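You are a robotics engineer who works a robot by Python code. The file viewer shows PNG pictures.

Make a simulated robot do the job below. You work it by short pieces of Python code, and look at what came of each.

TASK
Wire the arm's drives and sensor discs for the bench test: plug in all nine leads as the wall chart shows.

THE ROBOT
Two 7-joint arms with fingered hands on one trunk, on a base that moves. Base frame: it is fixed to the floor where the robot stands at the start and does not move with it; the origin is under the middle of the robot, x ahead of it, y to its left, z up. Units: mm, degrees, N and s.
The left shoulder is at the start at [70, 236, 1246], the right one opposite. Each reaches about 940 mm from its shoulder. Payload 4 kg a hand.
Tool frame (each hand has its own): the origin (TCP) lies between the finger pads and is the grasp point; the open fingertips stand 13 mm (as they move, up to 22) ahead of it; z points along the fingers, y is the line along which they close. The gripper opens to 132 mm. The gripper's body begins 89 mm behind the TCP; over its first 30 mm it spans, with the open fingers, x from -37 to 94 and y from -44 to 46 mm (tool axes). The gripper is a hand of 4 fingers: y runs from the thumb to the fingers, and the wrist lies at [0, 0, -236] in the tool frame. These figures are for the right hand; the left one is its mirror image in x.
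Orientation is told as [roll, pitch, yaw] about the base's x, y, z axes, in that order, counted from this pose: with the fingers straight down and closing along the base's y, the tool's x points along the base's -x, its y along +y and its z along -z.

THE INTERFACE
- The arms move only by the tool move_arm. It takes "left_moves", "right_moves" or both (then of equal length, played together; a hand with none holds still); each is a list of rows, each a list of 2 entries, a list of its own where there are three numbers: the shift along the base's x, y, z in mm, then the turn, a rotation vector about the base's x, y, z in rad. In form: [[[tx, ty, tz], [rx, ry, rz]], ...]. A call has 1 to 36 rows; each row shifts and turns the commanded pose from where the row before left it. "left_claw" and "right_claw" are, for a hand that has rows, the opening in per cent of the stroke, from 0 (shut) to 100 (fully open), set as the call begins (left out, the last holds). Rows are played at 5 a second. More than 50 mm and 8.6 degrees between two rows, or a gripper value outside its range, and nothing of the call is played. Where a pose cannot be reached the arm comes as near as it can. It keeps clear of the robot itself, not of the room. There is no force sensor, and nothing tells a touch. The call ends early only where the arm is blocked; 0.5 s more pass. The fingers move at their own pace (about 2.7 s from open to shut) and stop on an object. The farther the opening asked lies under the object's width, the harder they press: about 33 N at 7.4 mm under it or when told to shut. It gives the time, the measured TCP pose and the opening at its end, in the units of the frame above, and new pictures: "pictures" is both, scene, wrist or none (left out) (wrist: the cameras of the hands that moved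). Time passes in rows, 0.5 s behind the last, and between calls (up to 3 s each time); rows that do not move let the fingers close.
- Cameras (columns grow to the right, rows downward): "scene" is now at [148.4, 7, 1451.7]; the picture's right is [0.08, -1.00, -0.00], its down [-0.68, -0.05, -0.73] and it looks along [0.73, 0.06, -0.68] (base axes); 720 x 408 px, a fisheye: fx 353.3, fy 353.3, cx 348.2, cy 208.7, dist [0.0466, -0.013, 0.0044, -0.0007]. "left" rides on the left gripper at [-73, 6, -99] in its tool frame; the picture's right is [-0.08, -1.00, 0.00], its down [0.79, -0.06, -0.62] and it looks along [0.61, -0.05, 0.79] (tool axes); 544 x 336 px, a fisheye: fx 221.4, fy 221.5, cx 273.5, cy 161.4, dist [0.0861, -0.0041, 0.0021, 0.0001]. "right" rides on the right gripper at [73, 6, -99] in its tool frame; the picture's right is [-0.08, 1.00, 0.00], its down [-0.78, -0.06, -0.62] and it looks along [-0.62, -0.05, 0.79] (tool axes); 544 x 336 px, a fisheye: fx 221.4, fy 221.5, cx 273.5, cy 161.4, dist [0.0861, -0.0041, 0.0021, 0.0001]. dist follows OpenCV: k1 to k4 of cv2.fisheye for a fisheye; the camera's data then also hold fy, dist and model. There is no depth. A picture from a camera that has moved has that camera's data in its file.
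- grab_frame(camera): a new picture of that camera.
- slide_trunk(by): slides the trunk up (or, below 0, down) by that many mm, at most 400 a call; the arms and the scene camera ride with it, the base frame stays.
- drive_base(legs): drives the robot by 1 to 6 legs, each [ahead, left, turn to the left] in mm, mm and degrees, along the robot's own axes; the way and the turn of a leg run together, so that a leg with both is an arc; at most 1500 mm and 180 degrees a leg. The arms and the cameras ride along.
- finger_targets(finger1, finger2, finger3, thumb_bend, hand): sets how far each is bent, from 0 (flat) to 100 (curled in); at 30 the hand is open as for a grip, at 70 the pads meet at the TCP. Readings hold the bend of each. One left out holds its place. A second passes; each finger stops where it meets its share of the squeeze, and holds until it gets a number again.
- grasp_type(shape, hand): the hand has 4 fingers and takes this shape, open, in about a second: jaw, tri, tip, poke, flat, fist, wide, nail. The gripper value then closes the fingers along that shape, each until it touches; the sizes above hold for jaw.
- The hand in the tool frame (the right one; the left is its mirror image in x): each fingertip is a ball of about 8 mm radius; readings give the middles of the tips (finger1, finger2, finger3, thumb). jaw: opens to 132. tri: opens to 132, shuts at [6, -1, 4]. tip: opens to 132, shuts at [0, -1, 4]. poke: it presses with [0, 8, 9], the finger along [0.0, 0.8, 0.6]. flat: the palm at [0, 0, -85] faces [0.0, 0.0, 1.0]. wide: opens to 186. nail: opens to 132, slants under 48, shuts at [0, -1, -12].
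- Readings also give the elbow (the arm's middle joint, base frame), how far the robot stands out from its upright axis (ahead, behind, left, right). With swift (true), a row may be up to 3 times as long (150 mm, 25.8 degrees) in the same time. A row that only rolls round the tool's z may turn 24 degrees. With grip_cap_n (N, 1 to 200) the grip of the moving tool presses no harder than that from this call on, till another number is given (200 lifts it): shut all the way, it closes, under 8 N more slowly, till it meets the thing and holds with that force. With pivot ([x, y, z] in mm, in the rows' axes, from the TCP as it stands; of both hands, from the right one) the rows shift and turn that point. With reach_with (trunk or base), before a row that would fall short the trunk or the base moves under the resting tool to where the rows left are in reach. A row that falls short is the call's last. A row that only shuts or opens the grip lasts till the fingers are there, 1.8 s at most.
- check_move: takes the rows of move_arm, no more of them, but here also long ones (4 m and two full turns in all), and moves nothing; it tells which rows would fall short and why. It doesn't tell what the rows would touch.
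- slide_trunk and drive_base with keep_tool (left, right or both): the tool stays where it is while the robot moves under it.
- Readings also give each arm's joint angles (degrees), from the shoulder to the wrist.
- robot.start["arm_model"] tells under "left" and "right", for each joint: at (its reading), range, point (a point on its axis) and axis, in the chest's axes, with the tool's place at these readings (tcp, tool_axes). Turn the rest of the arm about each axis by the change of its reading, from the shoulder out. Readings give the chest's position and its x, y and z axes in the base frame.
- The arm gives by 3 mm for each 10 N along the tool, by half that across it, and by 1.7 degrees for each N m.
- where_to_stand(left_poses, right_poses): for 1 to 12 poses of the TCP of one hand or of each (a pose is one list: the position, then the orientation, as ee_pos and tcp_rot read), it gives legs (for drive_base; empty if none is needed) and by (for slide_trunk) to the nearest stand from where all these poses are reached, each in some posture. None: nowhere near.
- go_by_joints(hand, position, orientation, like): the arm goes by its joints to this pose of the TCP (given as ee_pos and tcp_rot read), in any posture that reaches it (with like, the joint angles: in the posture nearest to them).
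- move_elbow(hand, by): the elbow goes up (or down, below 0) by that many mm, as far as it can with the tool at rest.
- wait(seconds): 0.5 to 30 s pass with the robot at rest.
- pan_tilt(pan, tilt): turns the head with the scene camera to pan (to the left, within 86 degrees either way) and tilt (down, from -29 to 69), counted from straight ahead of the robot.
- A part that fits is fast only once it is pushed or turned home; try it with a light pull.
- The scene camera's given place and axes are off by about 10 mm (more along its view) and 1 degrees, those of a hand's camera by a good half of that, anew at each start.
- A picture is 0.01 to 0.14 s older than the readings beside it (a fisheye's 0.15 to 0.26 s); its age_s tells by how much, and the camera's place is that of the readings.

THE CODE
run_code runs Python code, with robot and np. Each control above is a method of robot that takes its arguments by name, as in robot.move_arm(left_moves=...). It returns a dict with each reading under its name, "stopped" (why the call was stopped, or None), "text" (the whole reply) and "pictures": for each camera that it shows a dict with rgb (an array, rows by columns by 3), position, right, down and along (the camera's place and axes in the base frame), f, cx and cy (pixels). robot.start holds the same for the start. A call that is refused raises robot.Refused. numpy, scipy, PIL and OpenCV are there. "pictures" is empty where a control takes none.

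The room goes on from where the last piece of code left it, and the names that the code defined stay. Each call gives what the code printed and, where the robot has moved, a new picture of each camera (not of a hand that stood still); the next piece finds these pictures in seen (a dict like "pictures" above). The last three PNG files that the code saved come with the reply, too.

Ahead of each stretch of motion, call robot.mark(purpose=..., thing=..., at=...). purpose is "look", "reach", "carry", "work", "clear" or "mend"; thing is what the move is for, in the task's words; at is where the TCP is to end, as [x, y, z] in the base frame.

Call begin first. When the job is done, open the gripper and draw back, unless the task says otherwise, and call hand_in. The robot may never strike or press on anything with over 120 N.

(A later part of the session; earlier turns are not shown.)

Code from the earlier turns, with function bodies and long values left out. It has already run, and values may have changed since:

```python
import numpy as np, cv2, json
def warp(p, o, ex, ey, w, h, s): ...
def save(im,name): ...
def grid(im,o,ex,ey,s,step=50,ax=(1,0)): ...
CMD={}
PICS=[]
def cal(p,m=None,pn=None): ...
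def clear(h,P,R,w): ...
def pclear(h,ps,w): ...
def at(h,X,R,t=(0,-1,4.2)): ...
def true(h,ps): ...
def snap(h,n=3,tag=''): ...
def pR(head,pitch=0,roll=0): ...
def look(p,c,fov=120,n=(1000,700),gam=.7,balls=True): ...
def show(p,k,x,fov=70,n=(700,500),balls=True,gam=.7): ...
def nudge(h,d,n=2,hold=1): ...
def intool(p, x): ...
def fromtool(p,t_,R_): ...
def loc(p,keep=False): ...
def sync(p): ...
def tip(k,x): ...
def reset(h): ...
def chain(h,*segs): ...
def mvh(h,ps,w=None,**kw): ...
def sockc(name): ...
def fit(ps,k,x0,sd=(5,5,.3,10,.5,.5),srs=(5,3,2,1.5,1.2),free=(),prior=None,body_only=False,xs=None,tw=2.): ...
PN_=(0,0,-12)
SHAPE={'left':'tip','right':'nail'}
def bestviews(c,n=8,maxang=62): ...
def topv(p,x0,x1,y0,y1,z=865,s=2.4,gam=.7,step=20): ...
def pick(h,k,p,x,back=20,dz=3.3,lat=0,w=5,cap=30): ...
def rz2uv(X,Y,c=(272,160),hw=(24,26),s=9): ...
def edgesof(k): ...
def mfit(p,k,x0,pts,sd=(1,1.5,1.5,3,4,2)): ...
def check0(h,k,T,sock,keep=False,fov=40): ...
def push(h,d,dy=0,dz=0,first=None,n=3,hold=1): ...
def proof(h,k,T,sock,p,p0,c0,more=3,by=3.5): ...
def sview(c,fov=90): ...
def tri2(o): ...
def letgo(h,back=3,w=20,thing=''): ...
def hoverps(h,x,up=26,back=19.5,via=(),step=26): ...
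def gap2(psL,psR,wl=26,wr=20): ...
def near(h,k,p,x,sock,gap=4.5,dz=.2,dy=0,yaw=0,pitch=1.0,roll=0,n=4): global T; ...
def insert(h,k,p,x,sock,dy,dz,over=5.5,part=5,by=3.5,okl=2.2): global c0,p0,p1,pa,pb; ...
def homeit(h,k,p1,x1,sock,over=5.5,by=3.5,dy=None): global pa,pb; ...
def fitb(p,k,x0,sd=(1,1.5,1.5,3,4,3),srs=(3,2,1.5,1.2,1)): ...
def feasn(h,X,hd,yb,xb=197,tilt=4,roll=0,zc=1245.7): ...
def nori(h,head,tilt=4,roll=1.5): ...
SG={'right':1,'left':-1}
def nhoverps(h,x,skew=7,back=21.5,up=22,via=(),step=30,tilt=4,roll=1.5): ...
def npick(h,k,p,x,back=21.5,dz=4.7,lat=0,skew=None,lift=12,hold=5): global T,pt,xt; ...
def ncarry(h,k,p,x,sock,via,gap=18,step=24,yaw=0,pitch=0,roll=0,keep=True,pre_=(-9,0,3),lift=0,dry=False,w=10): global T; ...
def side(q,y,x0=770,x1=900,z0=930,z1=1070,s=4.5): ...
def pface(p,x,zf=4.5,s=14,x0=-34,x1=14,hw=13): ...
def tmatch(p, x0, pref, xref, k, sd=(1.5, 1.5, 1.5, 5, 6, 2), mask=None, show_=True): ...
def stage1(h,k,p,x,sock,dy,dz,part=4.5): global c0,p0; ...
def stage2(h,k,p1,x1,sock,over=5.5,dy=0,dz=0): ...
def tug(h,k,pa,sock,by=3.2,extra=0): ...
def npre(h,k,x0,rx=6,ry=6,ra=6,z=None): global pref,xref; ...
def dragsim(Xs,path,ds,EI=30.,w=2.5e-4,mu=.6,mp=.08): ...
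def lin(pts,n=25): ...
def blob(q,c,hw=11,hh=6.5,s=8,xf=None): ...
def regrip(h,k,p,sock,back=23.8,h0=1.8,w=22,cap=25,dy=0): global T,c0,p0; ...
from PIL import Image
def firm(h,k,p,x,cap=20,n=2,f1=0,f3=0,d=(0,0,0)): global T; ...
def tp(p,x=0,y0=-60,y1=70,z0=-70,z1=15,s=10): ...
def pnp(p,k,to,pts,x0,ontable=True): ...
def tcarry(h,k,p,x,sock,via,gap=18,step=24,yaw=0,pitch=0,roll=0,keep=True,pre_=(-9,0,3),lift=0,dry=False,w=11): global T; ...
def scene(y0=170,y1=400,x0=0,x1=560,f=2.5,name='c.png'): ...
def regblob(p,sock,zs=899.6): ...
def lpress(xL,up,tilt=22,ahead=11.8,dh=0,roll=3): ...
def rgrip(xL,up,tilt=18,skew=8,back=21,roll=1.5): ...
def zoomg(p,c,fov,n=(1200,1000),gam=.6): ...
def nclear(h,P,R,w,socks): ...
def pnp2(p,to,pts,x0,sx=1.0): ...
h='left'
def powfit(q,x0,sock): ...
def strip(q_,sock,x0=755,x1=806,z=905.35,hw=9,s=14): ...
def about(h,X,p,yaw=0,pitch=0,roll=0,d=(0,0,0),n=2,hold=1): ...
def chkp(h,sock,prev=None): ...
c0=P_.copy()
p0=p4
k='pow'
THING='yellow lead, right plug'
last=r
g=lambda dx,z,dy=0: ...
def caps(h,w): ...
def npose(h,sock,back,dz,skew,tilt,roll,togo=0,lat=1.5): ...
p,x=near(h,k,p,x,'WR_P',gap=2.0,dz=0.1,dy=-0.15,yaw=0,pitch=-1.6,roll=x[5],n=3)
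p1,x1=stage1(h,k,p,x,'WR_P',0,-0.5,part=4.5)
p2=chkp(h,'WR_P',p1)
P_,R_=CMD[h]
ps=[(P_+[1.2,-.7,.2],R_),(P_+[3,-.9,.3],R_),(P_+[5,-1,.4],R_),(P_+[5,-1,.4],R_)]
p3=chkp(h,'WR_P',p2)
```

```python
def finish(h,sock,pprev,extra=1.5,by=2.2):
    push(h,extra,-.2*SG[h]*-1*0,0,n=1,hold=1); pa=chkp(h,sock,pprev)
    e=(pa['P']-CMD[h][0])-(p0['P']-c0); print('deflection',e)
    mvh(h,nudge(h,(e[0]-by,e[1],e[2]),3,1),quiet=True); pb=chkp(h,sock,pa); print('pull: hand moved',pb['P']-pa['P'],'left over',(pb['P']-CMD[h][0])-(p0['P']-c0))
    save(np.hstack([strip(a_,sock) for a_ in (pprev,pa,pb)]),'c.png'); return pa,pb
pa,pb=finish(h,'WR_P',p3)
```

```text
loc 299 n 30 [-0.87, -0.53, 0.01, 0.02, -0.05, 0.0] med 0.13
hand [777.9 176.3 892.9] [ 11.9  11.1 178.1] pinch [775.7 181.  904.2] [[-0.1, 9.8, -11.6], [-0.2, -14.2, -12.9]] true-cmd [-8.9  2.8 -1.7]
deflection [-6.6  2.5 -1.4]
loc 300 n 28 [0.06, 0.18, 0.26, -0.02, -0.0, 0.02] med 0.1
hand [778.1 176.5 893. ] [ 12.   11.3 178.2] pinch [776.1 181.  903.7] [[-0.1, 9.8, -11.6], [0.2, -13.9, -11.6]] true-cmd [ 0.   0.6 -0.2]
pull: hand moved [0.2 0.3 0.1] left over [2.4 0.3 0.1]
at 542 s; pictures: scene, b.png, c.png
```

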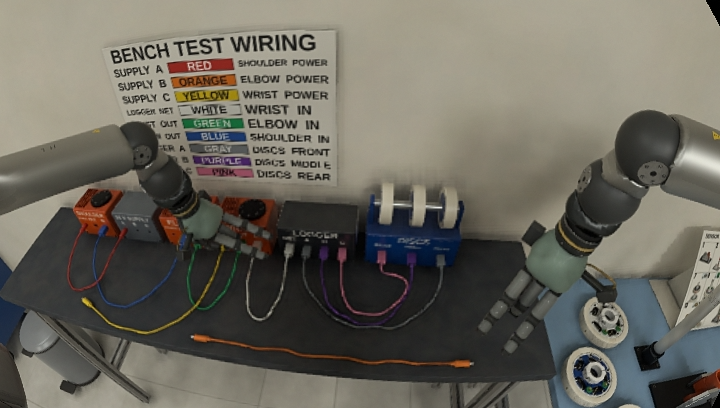

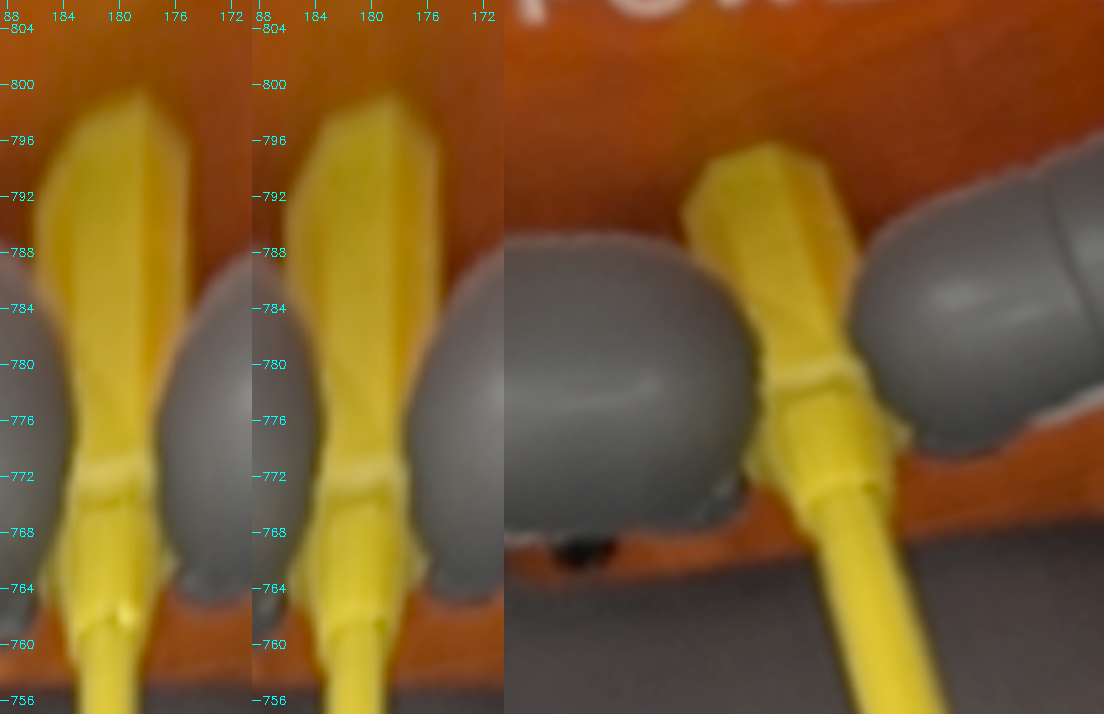

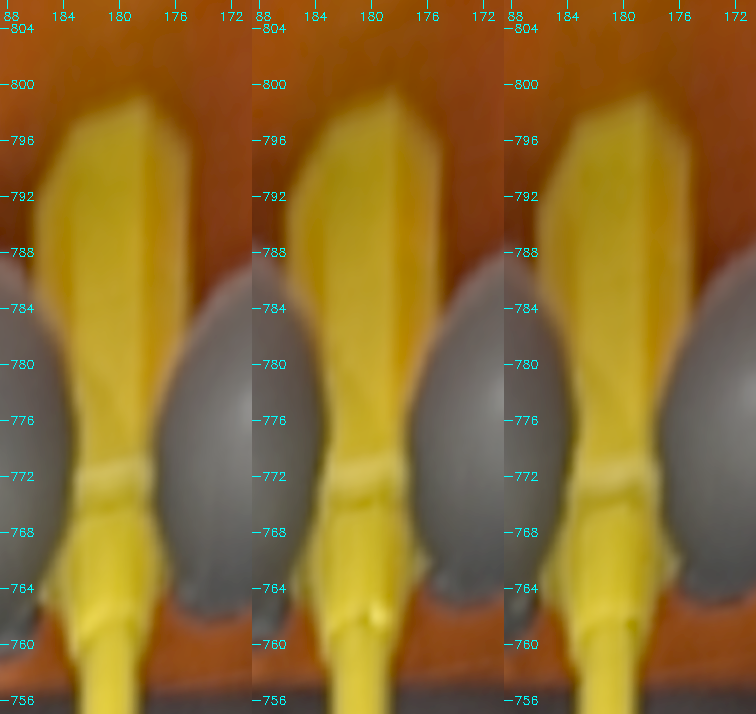

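```python
P_,R_=CMD[h]; robot.mark(purpose='clear',thing=THING,at=[620,280,1010])
r=mvh(h,[(P_+[1.5,0,.5],R_),(P_+[1.5,0,1.5],R_)],w=17,quiet=True); print(r['left_grip_width'],r['left_bend'])
P_,R_=CMD[h]
ps=chain(h,([(P_+[-6,2,16],R_)],9),([at(h,(735,200,955),nori(h,-12,12,6),PN_),at(h,(620,290,1020),nori(h,-45,12,1.5),PN_)],36))
pclear(h,true(h,ps),17); mvh(h,ps,w=22)
q_=snap(h); loc(q_); sync(q_)
ps_=snap('scene',n=6); save(topv(ps_,520,820,100,660,z=866,s=3.2),'a.png'); save(topv(q_,520,820,100,400,z=866,s=3.2),'b.png')
```

```text
8.6 [0.0, 73.0, 0.0, 56.0]
clear (box,table) {'thumb': (14.3, 39.1), 'finger': (18.7, 46.9), 'rear': (47.5, 60.3), 'front': (2.7, 69.2), 'cam': (108.2, 107.2), 'palm': (29.1, 119.0)}
t 545.7 stopped None base [196.6, -129.6, 0.1] chest [202.4, -127.4, 1245.4]
left [623.2, 287.8, 1010.3] [1.5, 12.3, 135.2] w 21.9 q [152.0, 84.2, -141.8, 119.1, -84.3, 13.3, -10.7]
 err left [-0.2 -0.   0.7] [-0.2 -0.2 -0.1] None
loc 301 n 6 [-0.11, 0.38, 0.02, -0.05, 0.0, 0.02] med 0.12
at 546 s; pictures: scene, left, a.png, b.png
```

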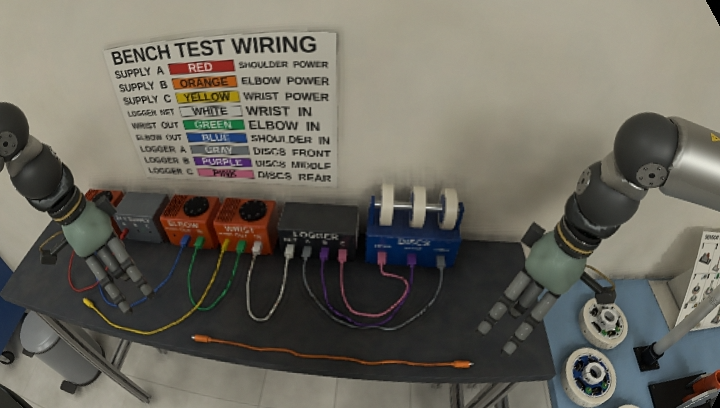

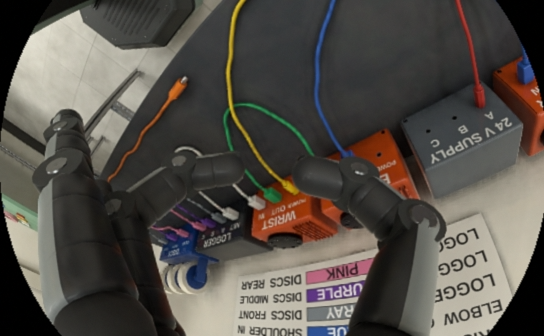

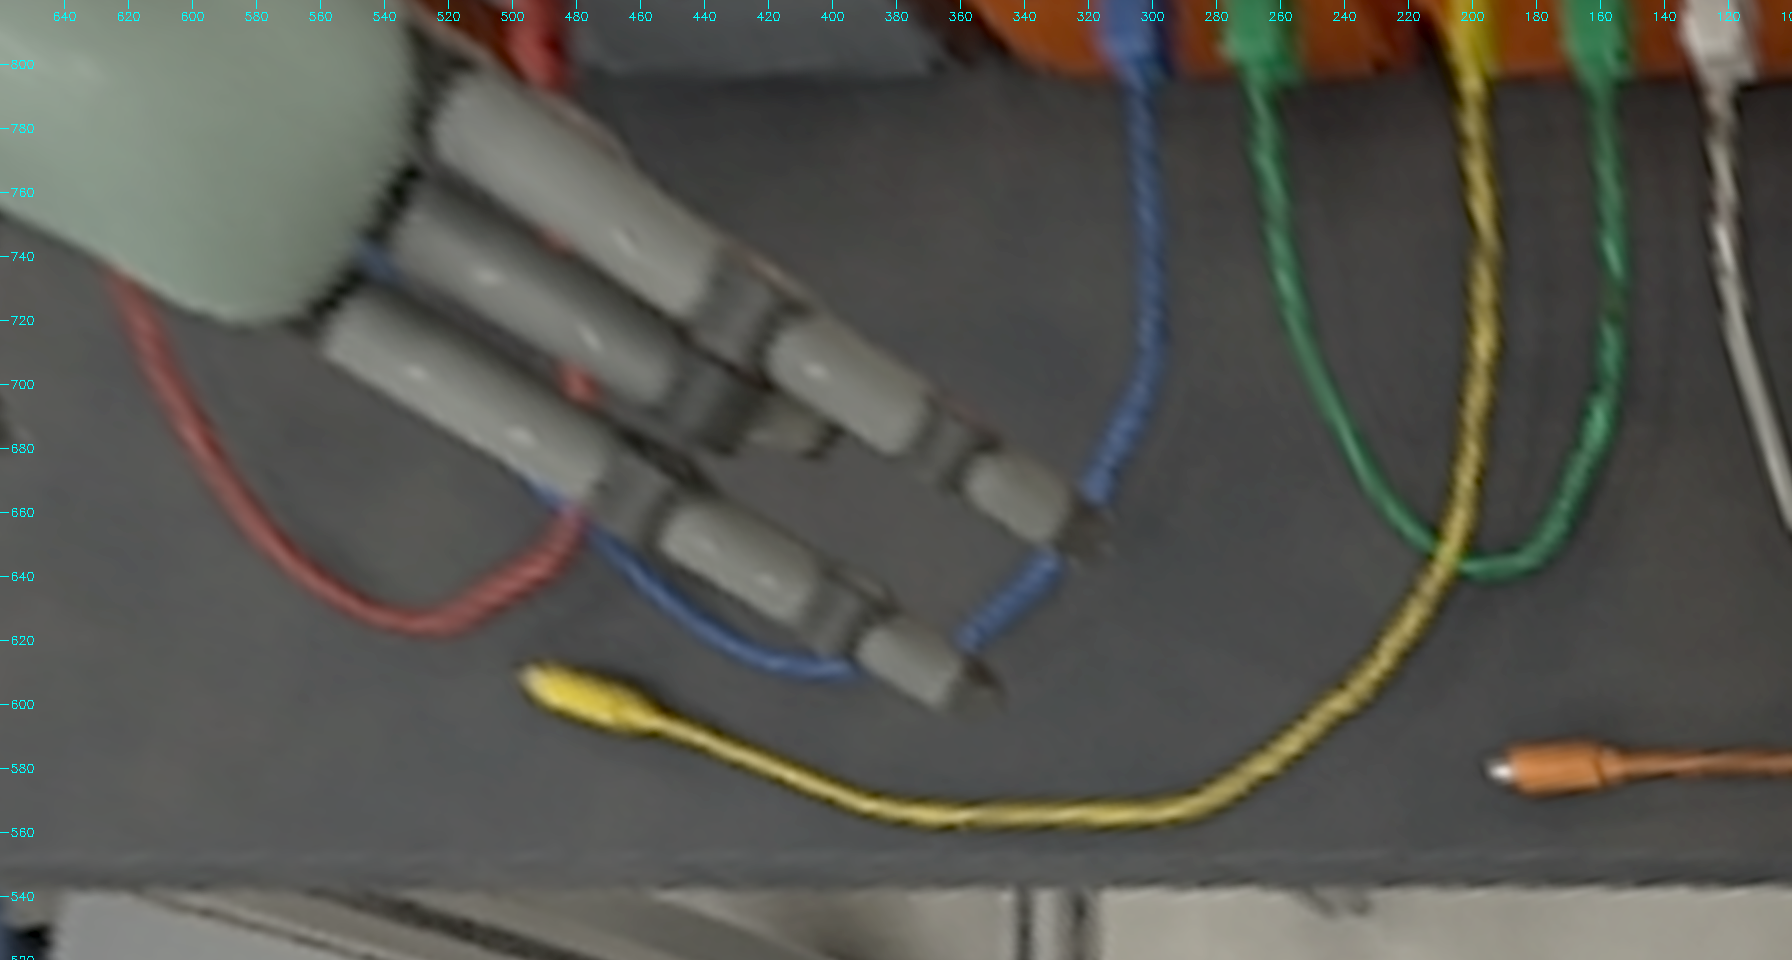

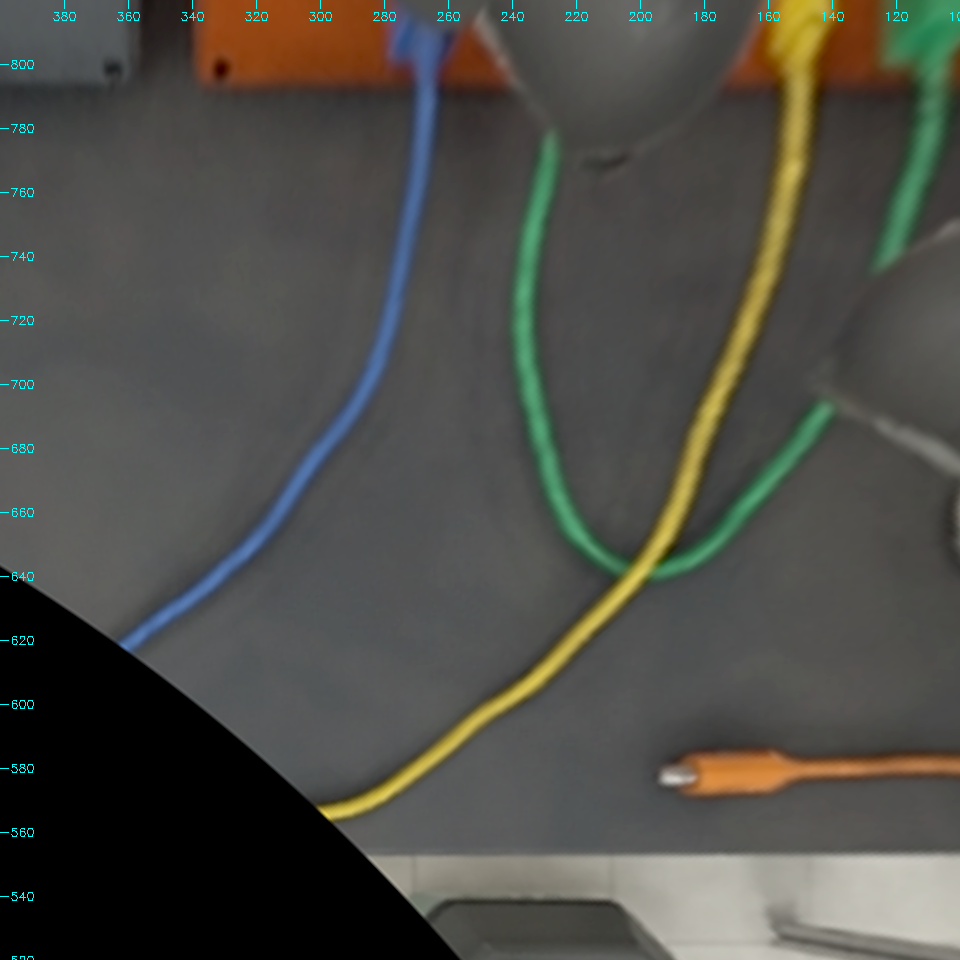

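```python
SHAPE_=dict(SHAPE); SHAPE['right']='nail'
for hh,sock,nb in(('right','SU_B',{'SU_A':'pow','SU_C':'pow','EL_P':'pow','SH_I':'net'}),('right','SU_C',{'SU_B':'pow','SU_A':'pow','EL_P':'pow','EL_O':'net'}),('left','EL_P',{'EL_O':'net','EL_I':'net','SU_C':'pow','SU_B':'pow'})):
    if sock=='SU_B': nb.pop('SU_C')
    for rl in (10,12,14,16,18,20):
        P_,R_=npose(hh,sock,22.8,2.6,4.5,12,rl); print(sock,rl,{a:float(b) for a,b in nclear(hh,P_,R_,6.5,nb).items()},clear(hh,P_,R_,6.5)['front'][0])
SHAPE.update(SHAPE_)
for yb in (230,260,290,320):
    print(yb,'orL',feasn('right',(578,160,869),95,yb,tilt=12),'SU_B',feasn('right',(775,418,903),5,yb,tilt=12,roll=15),'yeL',feasn('right',(600,467,869),77,yb,tilt=12),'SU_C',feasn('right',(775,382,903),5,yb,tilt=12,roll=15),'orR',feasn('left',(588,90,869),-95,yb,tilt=12),feasn('left',(588,130,869),-95,yb,tilt=12),'EL_P',feasn('left',(775,314,903),-5,yb,tilt=12,roll=16))
```

```text
SU_B 10 {'finger SU_A': -2.3, 'front SH_I': 11.7} 0.9
SU_B 12 {'finger SU_A': -1.2} 0.9
SU_B 14 {'finger SU_A': -0.2} 0.9
SU_B 16 {'finger SU_A': 0.8} 0.9
SU_B 18 {'finger SU_A': 1.8} 0.9
SU_B 20 {'finger SU_A': 2.9} 0.9
SU_C 10 {'thumb EL_P': 5.3, 'finger SU_B': -2.3} 1.5
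SU_C 12 {'thumb EL_P': 3.4, 'finger SU_B': -1.2} 1.4
SU_C 14 {'thumb EL_P': 1.5, 'finger SU_B': -0.2} 1.2
SU_C 16 {'thumb EL_P': -0.4, 'finger SU_B': 0.8} 1.2
SU_C 18 {'thumb EL_P': -2.4, 'finger SU_B': 1.8} 1.1
SU_C 20 {'thumb EL_P': -4.4, 'finger SU_B': 2.9} 0.8
EL_P 10 {'thumb SU_C': 5.3, 'finger EL_O': -3.5} 1.6
EL_P 12 {'thumb SU_C': 3.4, 'finger EL_O': -2.5} 1.3
EL_P 14 {'thumb SU_C': 1.5, 'finger EL_O': -1.5} 1.3
EL_P 16 {'thumb SU_C': -0.4, 'finger EL_O': -0.5} 1.2
EL_P 18 {'thumb SU_C': -2.4, 'finger EL_O': 0.4} 1.0
EL_P 20 {'thumb SU_C': -4.4, 'finger EL_O': 1.3} 0.9
230 orL ([99, 31, -118, 125, -54, -6, -6], 0.0) SU_B ([94, -10, -109, 65, -55, 5, 75], 0.0) yeL ([91, -18, -106, 79, -63, -1, 21], 0.0) SU_C ([95, -4, -109, 72, -55, 3, 76], 0.0) orR ([92, -3, -107, 97, -61, -1, 5], 0.0) ([93, 3, -109, 104, -59, -2, 5], 0.0) EL_P ([99, 31, -115, 98, -49, 2, 64], 0.0)
260 orL ([100, 37, -120, 127, -54, -5, -10], 0.0) SU_B ([94, -5, -109, 71, -55, 3, 76], 0.0) yeL ([91, -13, -107, 86, -62, -2, 22], 0.0) SU_C ([95, 1, -109, 78, -55, 2, 75], 0.0) orR ([91, -8, -107, 92, -61, 0, 5], 0.0) ([92, -1, -108, 99, -60, -2, 5], 0.0) EL_P ([99, 27, -114, 97, -50, 1, 67], 0.0)
290 orL ([101, 42, -122, 128, -54, -5, -14], 0.0) SU_B ([95, 0, -109, 77, -55, 2, 75], 0.0) yeL ([92, -8, -107, 92, -62, -3, 23], 0.0) SU_C ([96, 6, -110, 82, -54, 1, 75], 0.0) orR ([91, -12, -106, 86, -62, 1, 4], 0.0) ([91, -6, -107, 94, -61, -1, 5], 0.0) EL_P ([98, 23, -113, 95, -51, 1, 69], 0.0)
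320 orL ([102, 47, -124, 129, -54, -4, -19], 0.0) SU_B ([96, 5, -110, 81, -54, 1, 75], 0.0) yeL ([92, -4, -108, 98, -61, -5, 23], 0.0) SU_C ([96, 10, -110, 86, -53, 1, 74], 0.0) orR ([90, -18, -106, 79, -62, 3, 3], 0.0) ([91, -11, -106, 88, -62, 1, 4], 0.0) EL_P ([97, 19, -112, 92, -51, 1, 71], 0.0)
at 546 s; pictures: none, as the robot has not moved
```

```python
print(last['text'][-1500:])
sp=[q_ for q_ in PICS if q_['hand']=='scene']; print([(q_['id'],np.round(q_['position']).tolist(),np.round(q_['along'],2).tolist()) for q_ in sp])
best=max(sp,key=lambda q_:q_['position'][1]); Image.fromarray(np.clip(best['rgb'],0,255).astype(np.uint8)).resize((1440,816),Image.LANCZOS).save('a.png')
```

```text
clock: 545.7
left_ee_pos: [623.2, 287.8, 1010.3]
left_tcp_rot: [1.5, 12.3, 135.2]
left_grip_width: 21.9
left_shape: nail
left_bend: [0.0, 69.0, 1.0, 52.0]
left_fingertips: [[-23.2, 103.0, -11.4], [-0.6, 19.8, -10.9], [22.8, 102.2, -12.3], [0.1, -19.8, -13.3]]
left_joint angles: [152.0, 84.2, -141.8, 119.1, -84.3, 13.3, -10.7]
left_elbow: [317.9, 449.8, 1283.5]
right_ee_pos: [628.4, -370.0, 1003.1]
right_tcp_rot: [2.2, -6.1, 49.6]
right_grip_width: 18.5
right_shape: tip
right_bend: [3.0, 64.0, 2.0, 65.0]
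right_fingertips: [[22.8, 98.4, -8.8], [0.0, 18.8, 5.2], [-23.6, 100.8, -10.9], [0.1, -19.2, 4.2]]
right_joint angles: [124.6, 56.4, -118.2, 128.8, -72.7, 15.1, 21.1]
right_elbow: [454.5, -638.7, 1355.5]
left joints allow a turn about the tool's z of: [160.0, -180.0]
trunk travel left (down, up): [-725.0, 215.0]
robot x, y, heading: [196.6, -129.6, 0.1]
stands out: [483.0, 288.0, 653.0, 585.0]
chest position: [202.4, -127.4, 1245.4]
chest axes: [[1.0, -0.0012, -0.0022], [0.0012, 1.0, -0.0007], [0.0022, 0.0007, 1.0]]
head pan, tilt: [4.5, 42.9]
[(1, [349.0, 138.0, 1451.0], [0.73, 0.06, -0.68]), (3, [349.0, 138.0, 1451.0], [0.73, 0.06, -0.68]), (5, [349.0, 138.0, 1451.0], [0.73, 0.06, -0.68]), (7, [349.0, 138.0, 1451.0], [0.73, 0.06, -0.68]), (8, [148.0, 7.0, 1452.0], [0.73, 0.06, -0.68]), (10, [350.0, 138.0, 1452.0], [0.73, 0.06, -0.68]), (19, [350.0, 136.0, 1453.0], [0.73, 0.06, -0.68]), (27, [350.0, 139.0, 1450.0], [0.73, 0.06, -0.68]), (29, [348.0, 467.0, 1450.0], [0.73, 0.05, -0.68]), (32, [348.0, 460.0, 1450.0], [0.73, 0.06, -0.68]), (71, [350.0, 461.0, 1453.0], [0.73, 0.06, -0.68]), (112, [348.0, -14.0, 1452.0], [0.73, 0.06, -0.68]), (123, [349.0, -13.0, 1451.0], [0.73, 0.05, -0.68]), (140, [349.0, -125.0, 1456.0], [0.73, 0.06, -0.68]), (153, [351.0, -119.0, 1458.0], [0.73, 0.06, -0.68]), (165, [350.0, -122.0, 1454.0], [0.73, 0.06, -0.68]), (175, [349.0, -120.0, 1452.0], [0.73, 0.06, -0.68]), (184, [349.0, -120.0, 1451.0], [0.73, 0.06, -0.68]), (215, [348.0, -124.0, 1453.0], [0.73, 0.06, -0.68]), (224, [348.0, -124.0, 1452.0], [0.73, 0.06, -0.68]), (278, [349.0, -120.0, 1452.0], [0.73, 0.06, -0.68]), (288, [348.0, -121.0, 1452.0], [0.73, 0.06, -0.68]), (302, [347.0, -120.0, 1452.0], [0.73, 0.06, -0.68])]
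at 546 s; pictures: a.png
```

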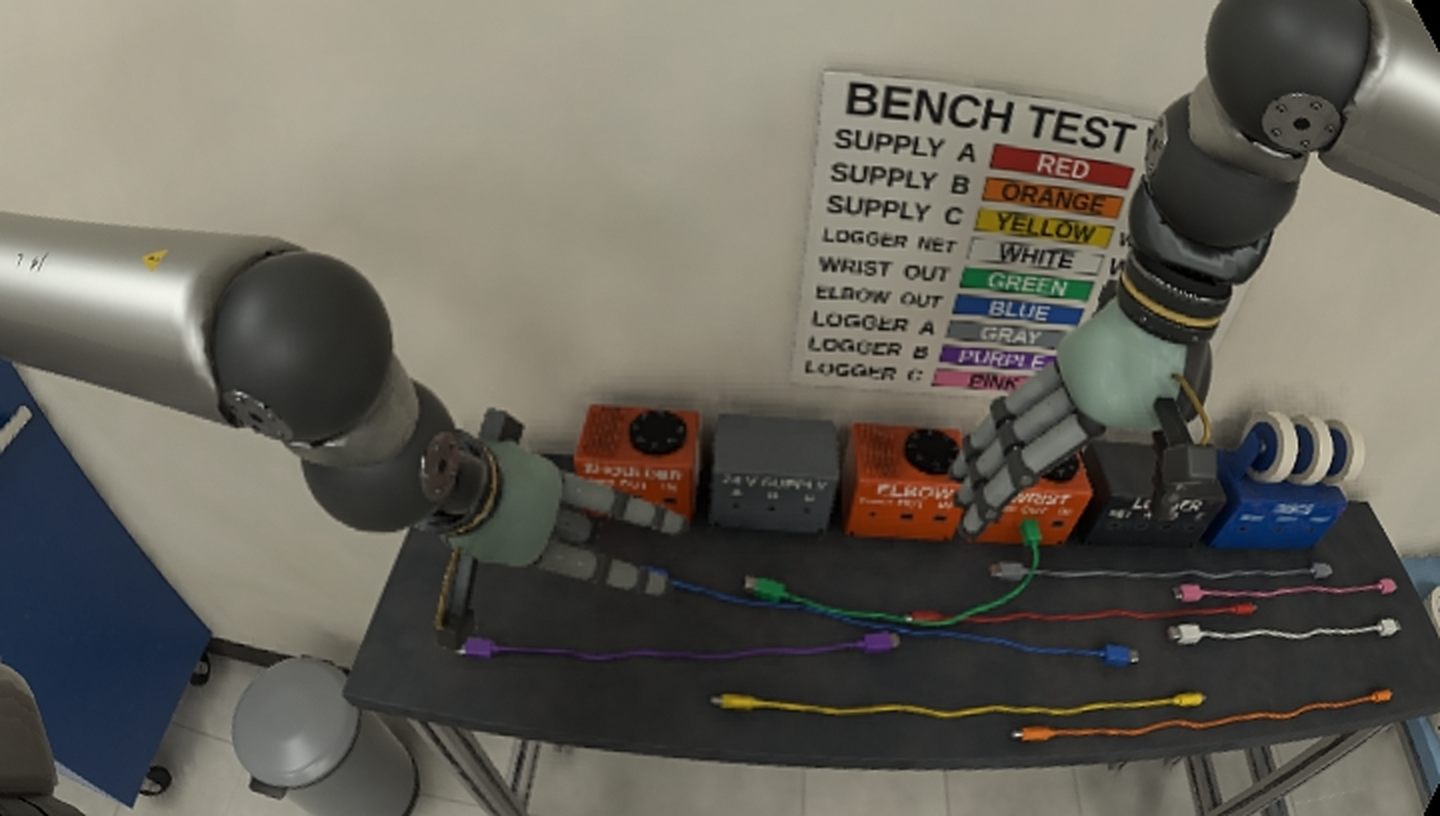

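```python
k='pow'; THING='orange lead, left plug'; h='right'
robot.mark(purpose='reach',thing=THING,at=[578,160,870])
r=robot.drive_base(legs=[[0,380,0]]); print(r['stopped'],r['robot x, y, heading'])
last=robot.wait(seconds=0.5); reset('left'); reset('right'); print(CMD['right'][0],CMD['left'][0],last['robot x, y, heading'])
ps_=snap('scene',n=6); save(topv(ps_,520,820,60,620,z=866,s=3.2),'a.png')
```

```text
None [205.0, 252.8, -0.5]
[ 628.5    9.2 1003.5] [ 626.9  668.2 1010.6] [205.0, 252.8, -0.5]
at 549 s; pictures: scene, right, left, a.png
```

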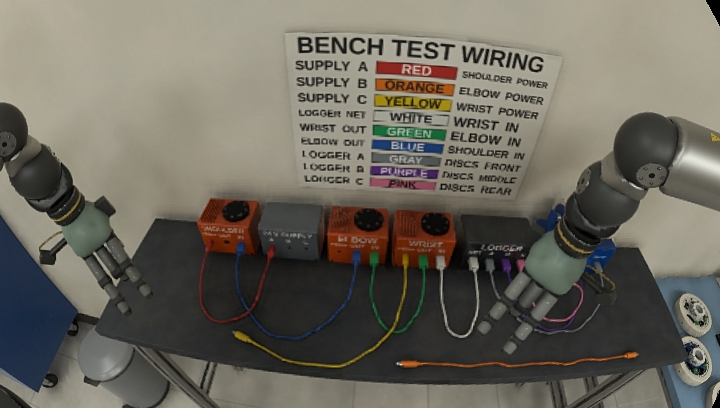

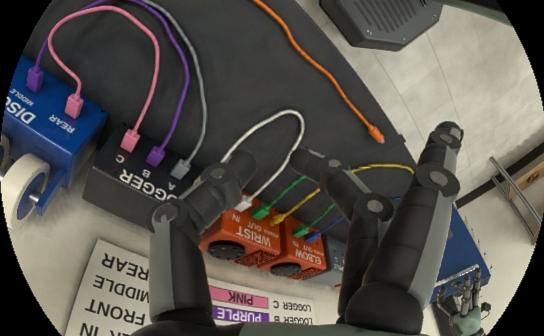

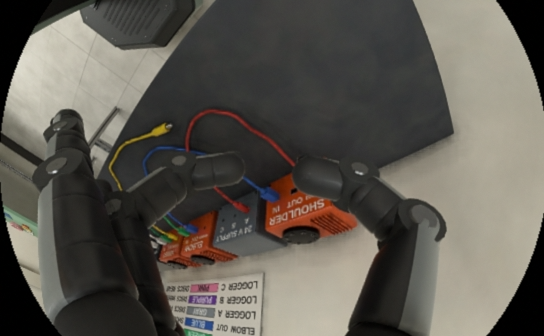

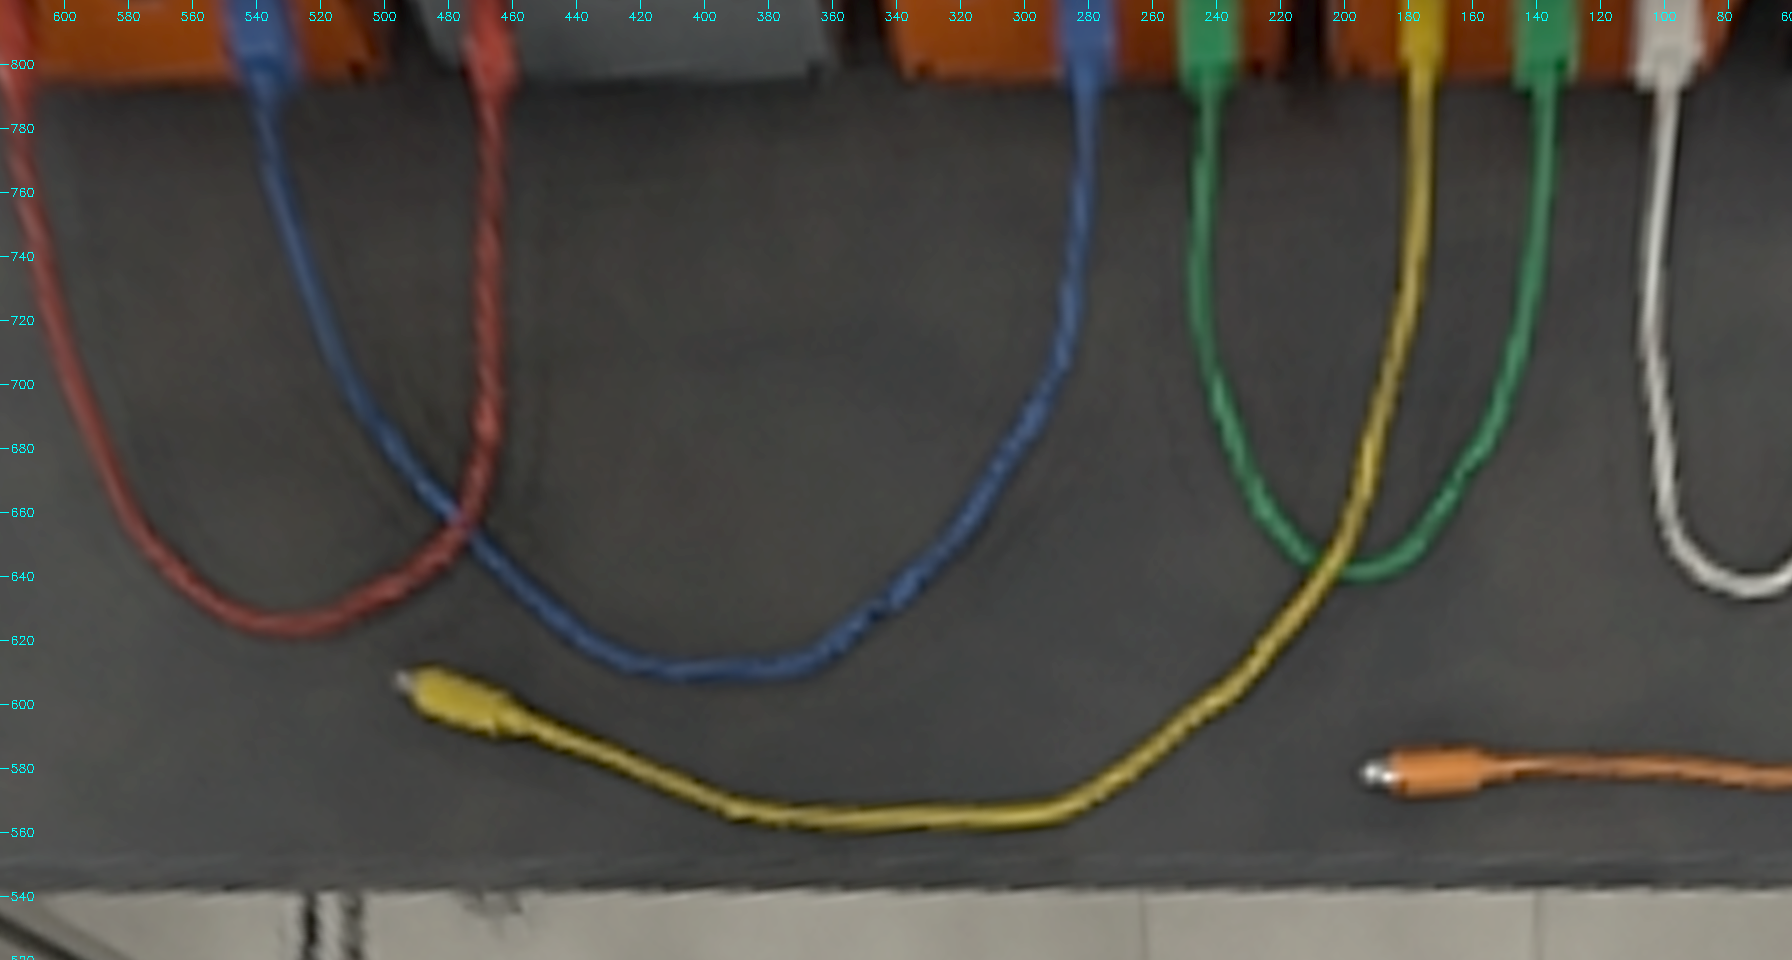

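```python
r=robot.grasp_type(shape='nail',hand='right'); SHAPE['right']='nail'; last=r
xo=np.array([578.5,184,866.2,92,0,0.])
ps,G=nhoverps(h,xo,skew=3,back=23,up=20,step=18,tilt=12,roll=1.5); ps+=[ps[-1]]; print(len(ps)); pclear(h,true(h,ps),22)
mvh(h,ps,22); p,x=npre(h,k,xo)
```

```text
14
clear (box,table) {'thumb': (131.4, 19.0), 'finger': (187.0, 20.5), 'rear': (239.1, 18.4), 'front': (221.2, 28.0), 'cam': (183.7, 85.6), 'palm': (171.9, 100.9)}
t 553.3 stopped None base [205.0, 252.8, -0.5] chest [205.4, 253.4, 1244.9]
right [579.3, 164.8, 879.3] [1.6, -11.9, 94.4] w 22.2 q [104.2, 34.0, -119.6, 128.1, -54.0, -1.2, -5.0]
 err right [0.5 1.3 2. ] [-0.1  0.1 -0.3] None
no matches
bias [1.3 0.7 1.4]
fit pow [579.7, 182.3, 866.2, 92.9, -0.2, -21.6] sd [0.1, 0.4, 0.3, 0.4, 0.3, 1.9] inl 0.74
pinch in plug frame [-20.7   0.1  24.1] plug ypr with hand upright [ -1.8 -12.  -23.6]
pinch [580.6 161.8 890.4] [[0.0, 18.6, -10.6], [0.3, -21.7, -11.9]]
at 553 s; pictures: scene, right, a.png
```

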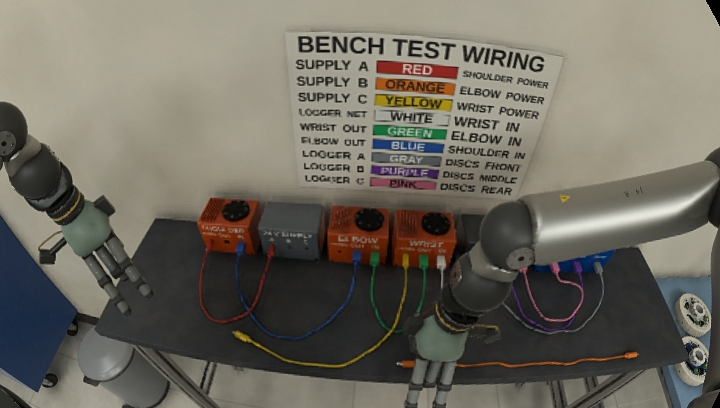

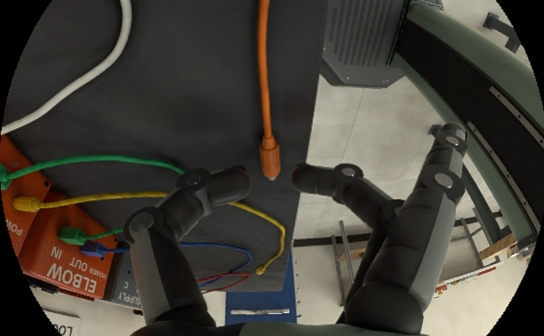

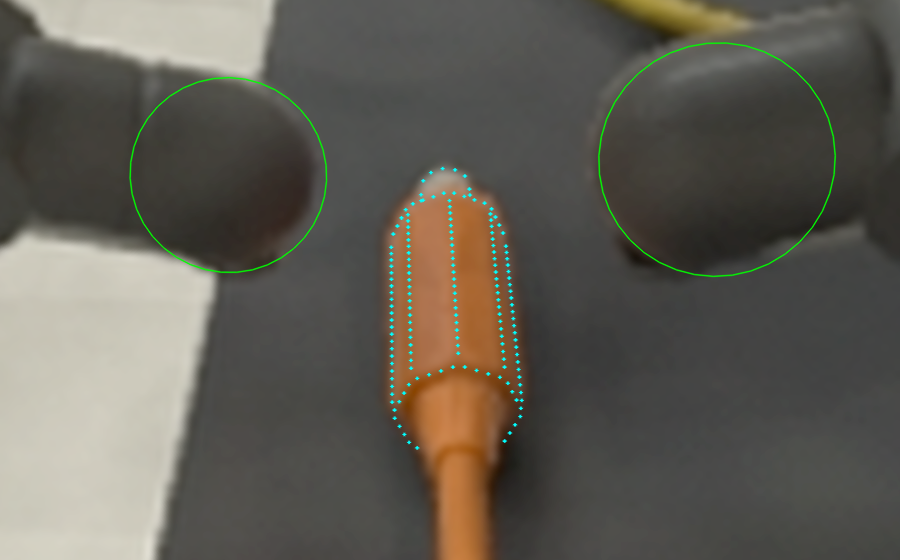

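```python
p,x=npick(h,k,p,x,back=22.6,dz=3.0,lat=0,skew=4,lift=10)
```

```text
down by [  0.2  -2.  -21.2] turn 2.5802914587742407
8.2 [9.0, 74.0, 10.0, 91.0]
no matches
fit pow [580.6, 180.8, 866.0, 93.1, -0.8, -14.7] sd [0.1, 1.2, 0.7, 0.5, 0.5, 2.1] inl 0.70
pinch in plug frame [-22.3   0.7   2. ] plug ypr with hand upright [ -4.6 -12.4 -17.4]
7.7 [18.0, 74.0, 18.0, 90.0]
no matches
fit pow [580.4, 180.6, 874.6, 93.2, -1.3, -14.9] sd [0.1, 0.6, 0.4, 0.5, 0.4, 2.0] inl 0.79
pinch in plug frame [-22.1   0.7   2.3] plug ypr with hand upright [ -4.4 -12.8 -17.6]
at 557 s; pictures: scene, right, a.png
```

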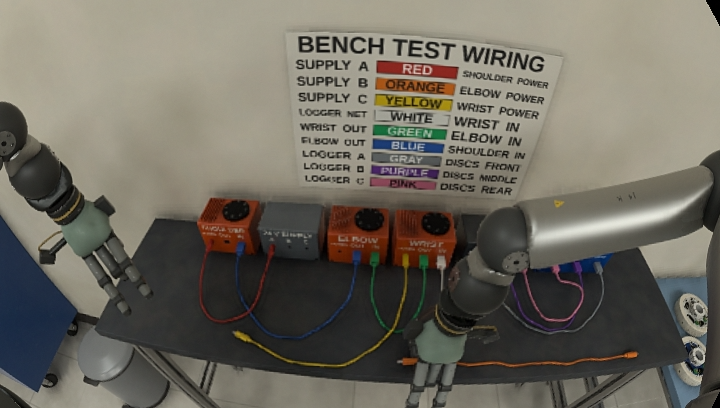

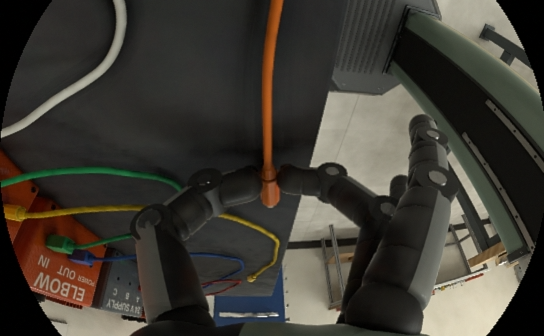

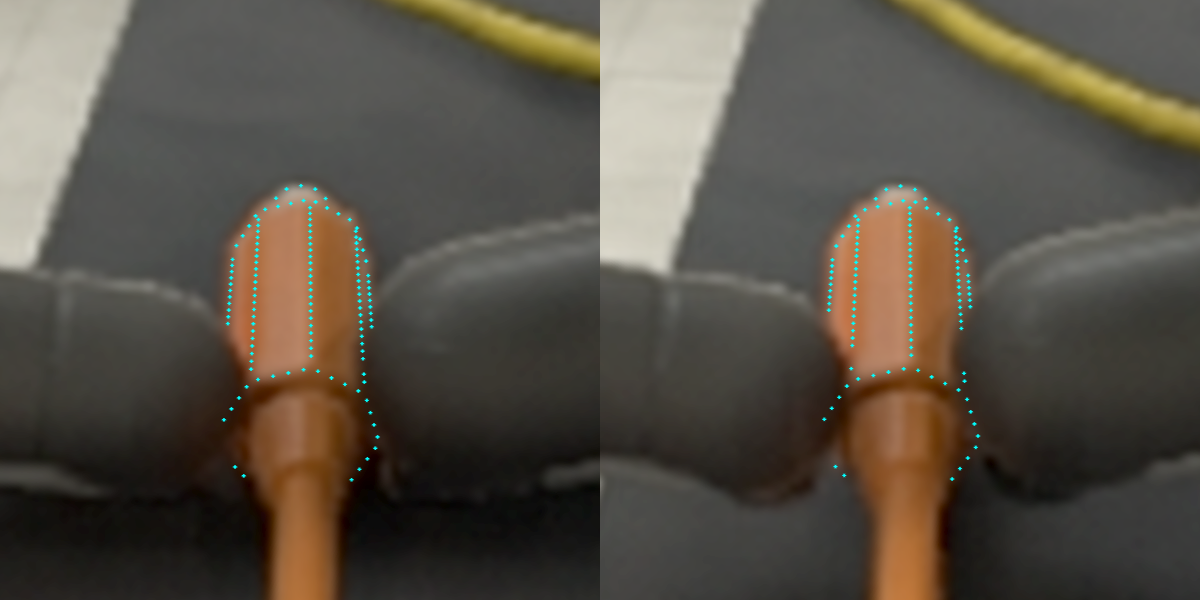

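```python
robot.mark(purpose='carry',thing=THING+' to SUPPLY B',at=[775,418,890])
p,x=firm(h,k,p,x,cap=200,d=(1,8,10)); print(p['tips'].tolist())
```

```text
4.1 [27.0, 74.0, 25.0, 90.0]
[[23.8, 102.1, -11.2], [0.4, 9.1, -11.4], [-24.1, 103.3, -12.3], [0.4, -13.5, -13.0]] [1.0, 74.0, 1.0, 90.0]
no matches
fit pow [580.4, 189.0, 886.1, 95.2, 2.5, -17.7] sd [0.1, 0.8, 0.5, 0.6, 0.5, 2.0] inl 0.79
pinch in plug frame [-21.9   0.6   3. ] plug ypr with hand upright [ -2.2  -9.1 -19.9]
bias [ 1.2 -0.1  0.3]
[[23.8, 102.1, -11.2], [0.4, 9.1, -11.4], [-24.1, 103.3, -12.3], [0.4, -13.5, -13.0]]
at 558 s; pictures: scene, right, a.png
```

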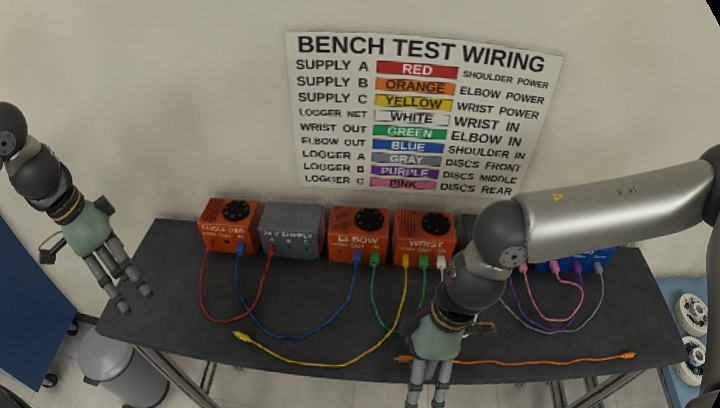

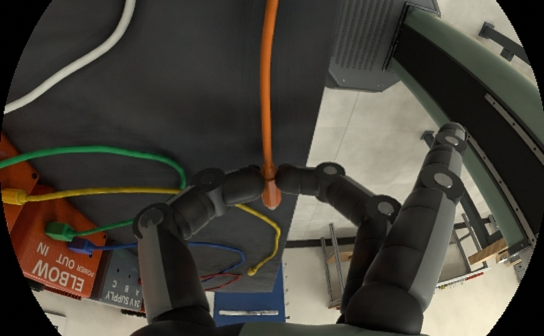

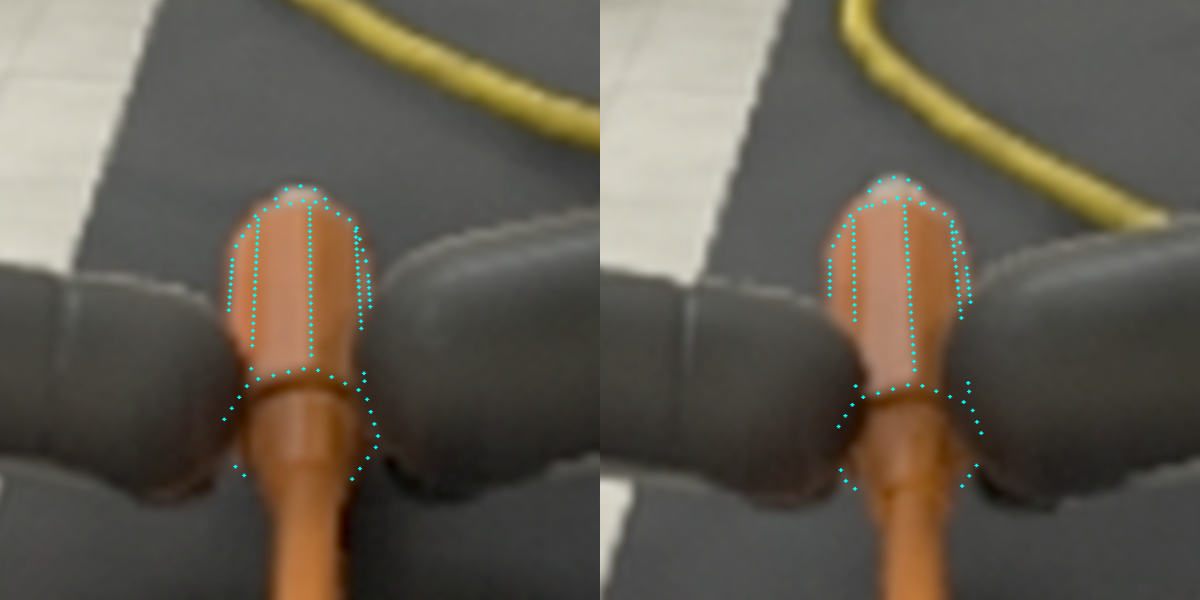

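```python
T=intool(p,x)
via=[((583,265,915),93,10,2),((590,375,932),84,10,3),((622,440,938),58,10,8),((695,435,928),22,9,14)]
rl=17.5-19.9+0
ncarry(h,k,p,x,'SU_B',via,gap=13,yaw=0,pitch=-0.6,roll=rl,w=7,pre_=(-9,0,3),dry=True)
p,x=ncarry(h,k,p,x,'SU_B',via,gap=13,yaw=0,pitch=-0.6,roll=rl,w=7,pre_=(-9,0,3),step=22)
```

```text
clear (box,table) {'thumb': (33.9, 24.4), 'finger': (36.4, 25.5), 'rear': (62.4, 24.0), 'front': (16.9, 33.2), 'cam': (122.3, 91.5), 'palm': (29.2, 105.1)}
27 rows; end [17.4 -8.8 -0.6]
clear (box,table) {'thumb': (12.2, 27.2), 'finger': (14.7, 37.3), 'rear': (40.7, 61.3), 'front': (-4.8, 68.3), 'cam': (100.8, 98.4), 'palm': (14.0, 105.1)}
clear (box,table) {'thumb': (33.9, 23.8), 'finger': (36.4, 25.0), 'rear': (62.4, 23.4), 'front': (16.9, 32.6), 'cam': (122.3, 90.9), 'palm': (29.2, 105.1)}
28 rows; end [17.4 -8.8 -0.6]
clear (box,table) {'thumb': (12.2, 27.2), 'finger': (14.7, 37.3), 'rear': (40.7, 61.3), 'front': (-4.8, 68.3), 'cam': (100.8, 98.4), 'palm': (14.0, 105.1)}
t 564.3 stopped None base [205.0, 252.8, -0.5] chest [204.7, 254.6, 1242.9]
right [755.7, 423.4, 891.2] [17.2, -8.4, -0.5] w 103.2 q [90.0, -3.3, -100.2, 74.1, -61.5, -1.9, 76.5]
 err right [ 1.1  1.4 -0.4] [-0.2  0.4  0.1] None
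loc 308 n 41 [0.06, 0.91, -1.55, -0.13, -0.09, 0.07] med 0.13
fit pow [776.2, 418.9, 899.9, 1.5, -6.3, 0.4] sd [0.6, 0.1, 0.4, 0.7, 1.1, 2.0] inl 0.85
pinch in plug frame [-22.1   0.4   0.4] plug ypr with hand upright [ -2.4 -14.8 -17. ]
hand [756.  422.3 891.4] tip off socket [-12.8   0.6  -0.9] ypr [ 1.5 -6.3  0.4]  | unrefitted [-12.8   0.5  -0.6]
at 564 s; pictures: scene, right, a.png
```

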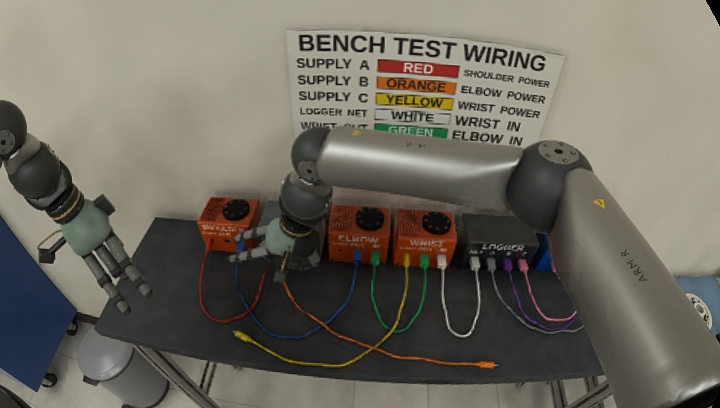

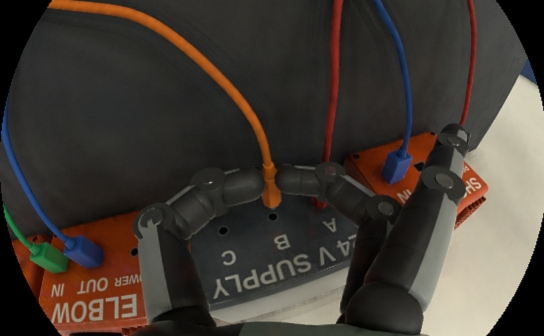

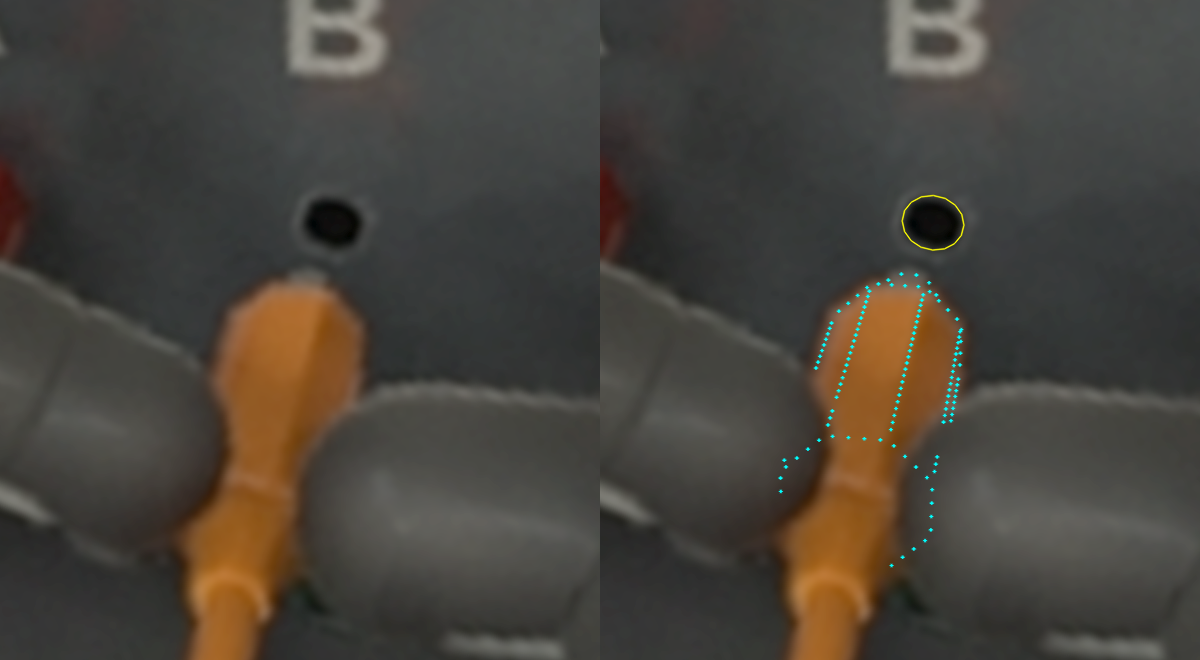

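```python
T=intool(PICS[307],np.array([580.4,189.0,886.1,95.2,2.5,-17.7])); x=fromtool(p,*T)
xx=fit([p],k,x,sd=(.5,.6,.5,1.5,.7,6),srs=(1.2,1)); print(tip(k,x)-sockc('SU_B'),x[3:],tip(k,xx)-sockc('SU_B'),xx[3:])
def strip(q_,sock,x0=755,x1=806,hw=9,s=14,roll=0):
    Sc=sockc(sock); Rr=pR(0,0,roll); o=np.array([x1,Sc[1],Sc[2]])+Rr@[0,hw,5.45]; ex=Rr@[0,-1,0]
    im=warp(cal(q_),o,ex,(-1,0,0),2*hw,x1-x0,s); im=np.clip(255*(im/255.)**.6,0,255).astype(np.uint8)
    return grid(im,(x1,hw,0),(0,-1,0),(-1,0,0),s,4)
save(np.hstack([show(p,k,x,45,(600,714),False),show(p,k,xx,45,(600,714),False),strip(p,'SU_B',x0=745,x1=796)]),'a.png')
ps_=snap('scene',n=6); save(topv(ps_,520,820,-60,500,z=866,s=3.2),'b.png')
```

```text
fit pow [776.3, 418.9, 899.5, -0.2, -1.6, 1.1] sd [0.4, 0.1, 0.3, 0.6, 0.4, 1.7] inl 0.69
[-12.8   0.4  -0.6] [ 0.  -0.8 -2.6] [-12.7   0.3  -0.7] [-0.2 -1.6  1.1]
at 564 s; pictures: a.png, b.png
```

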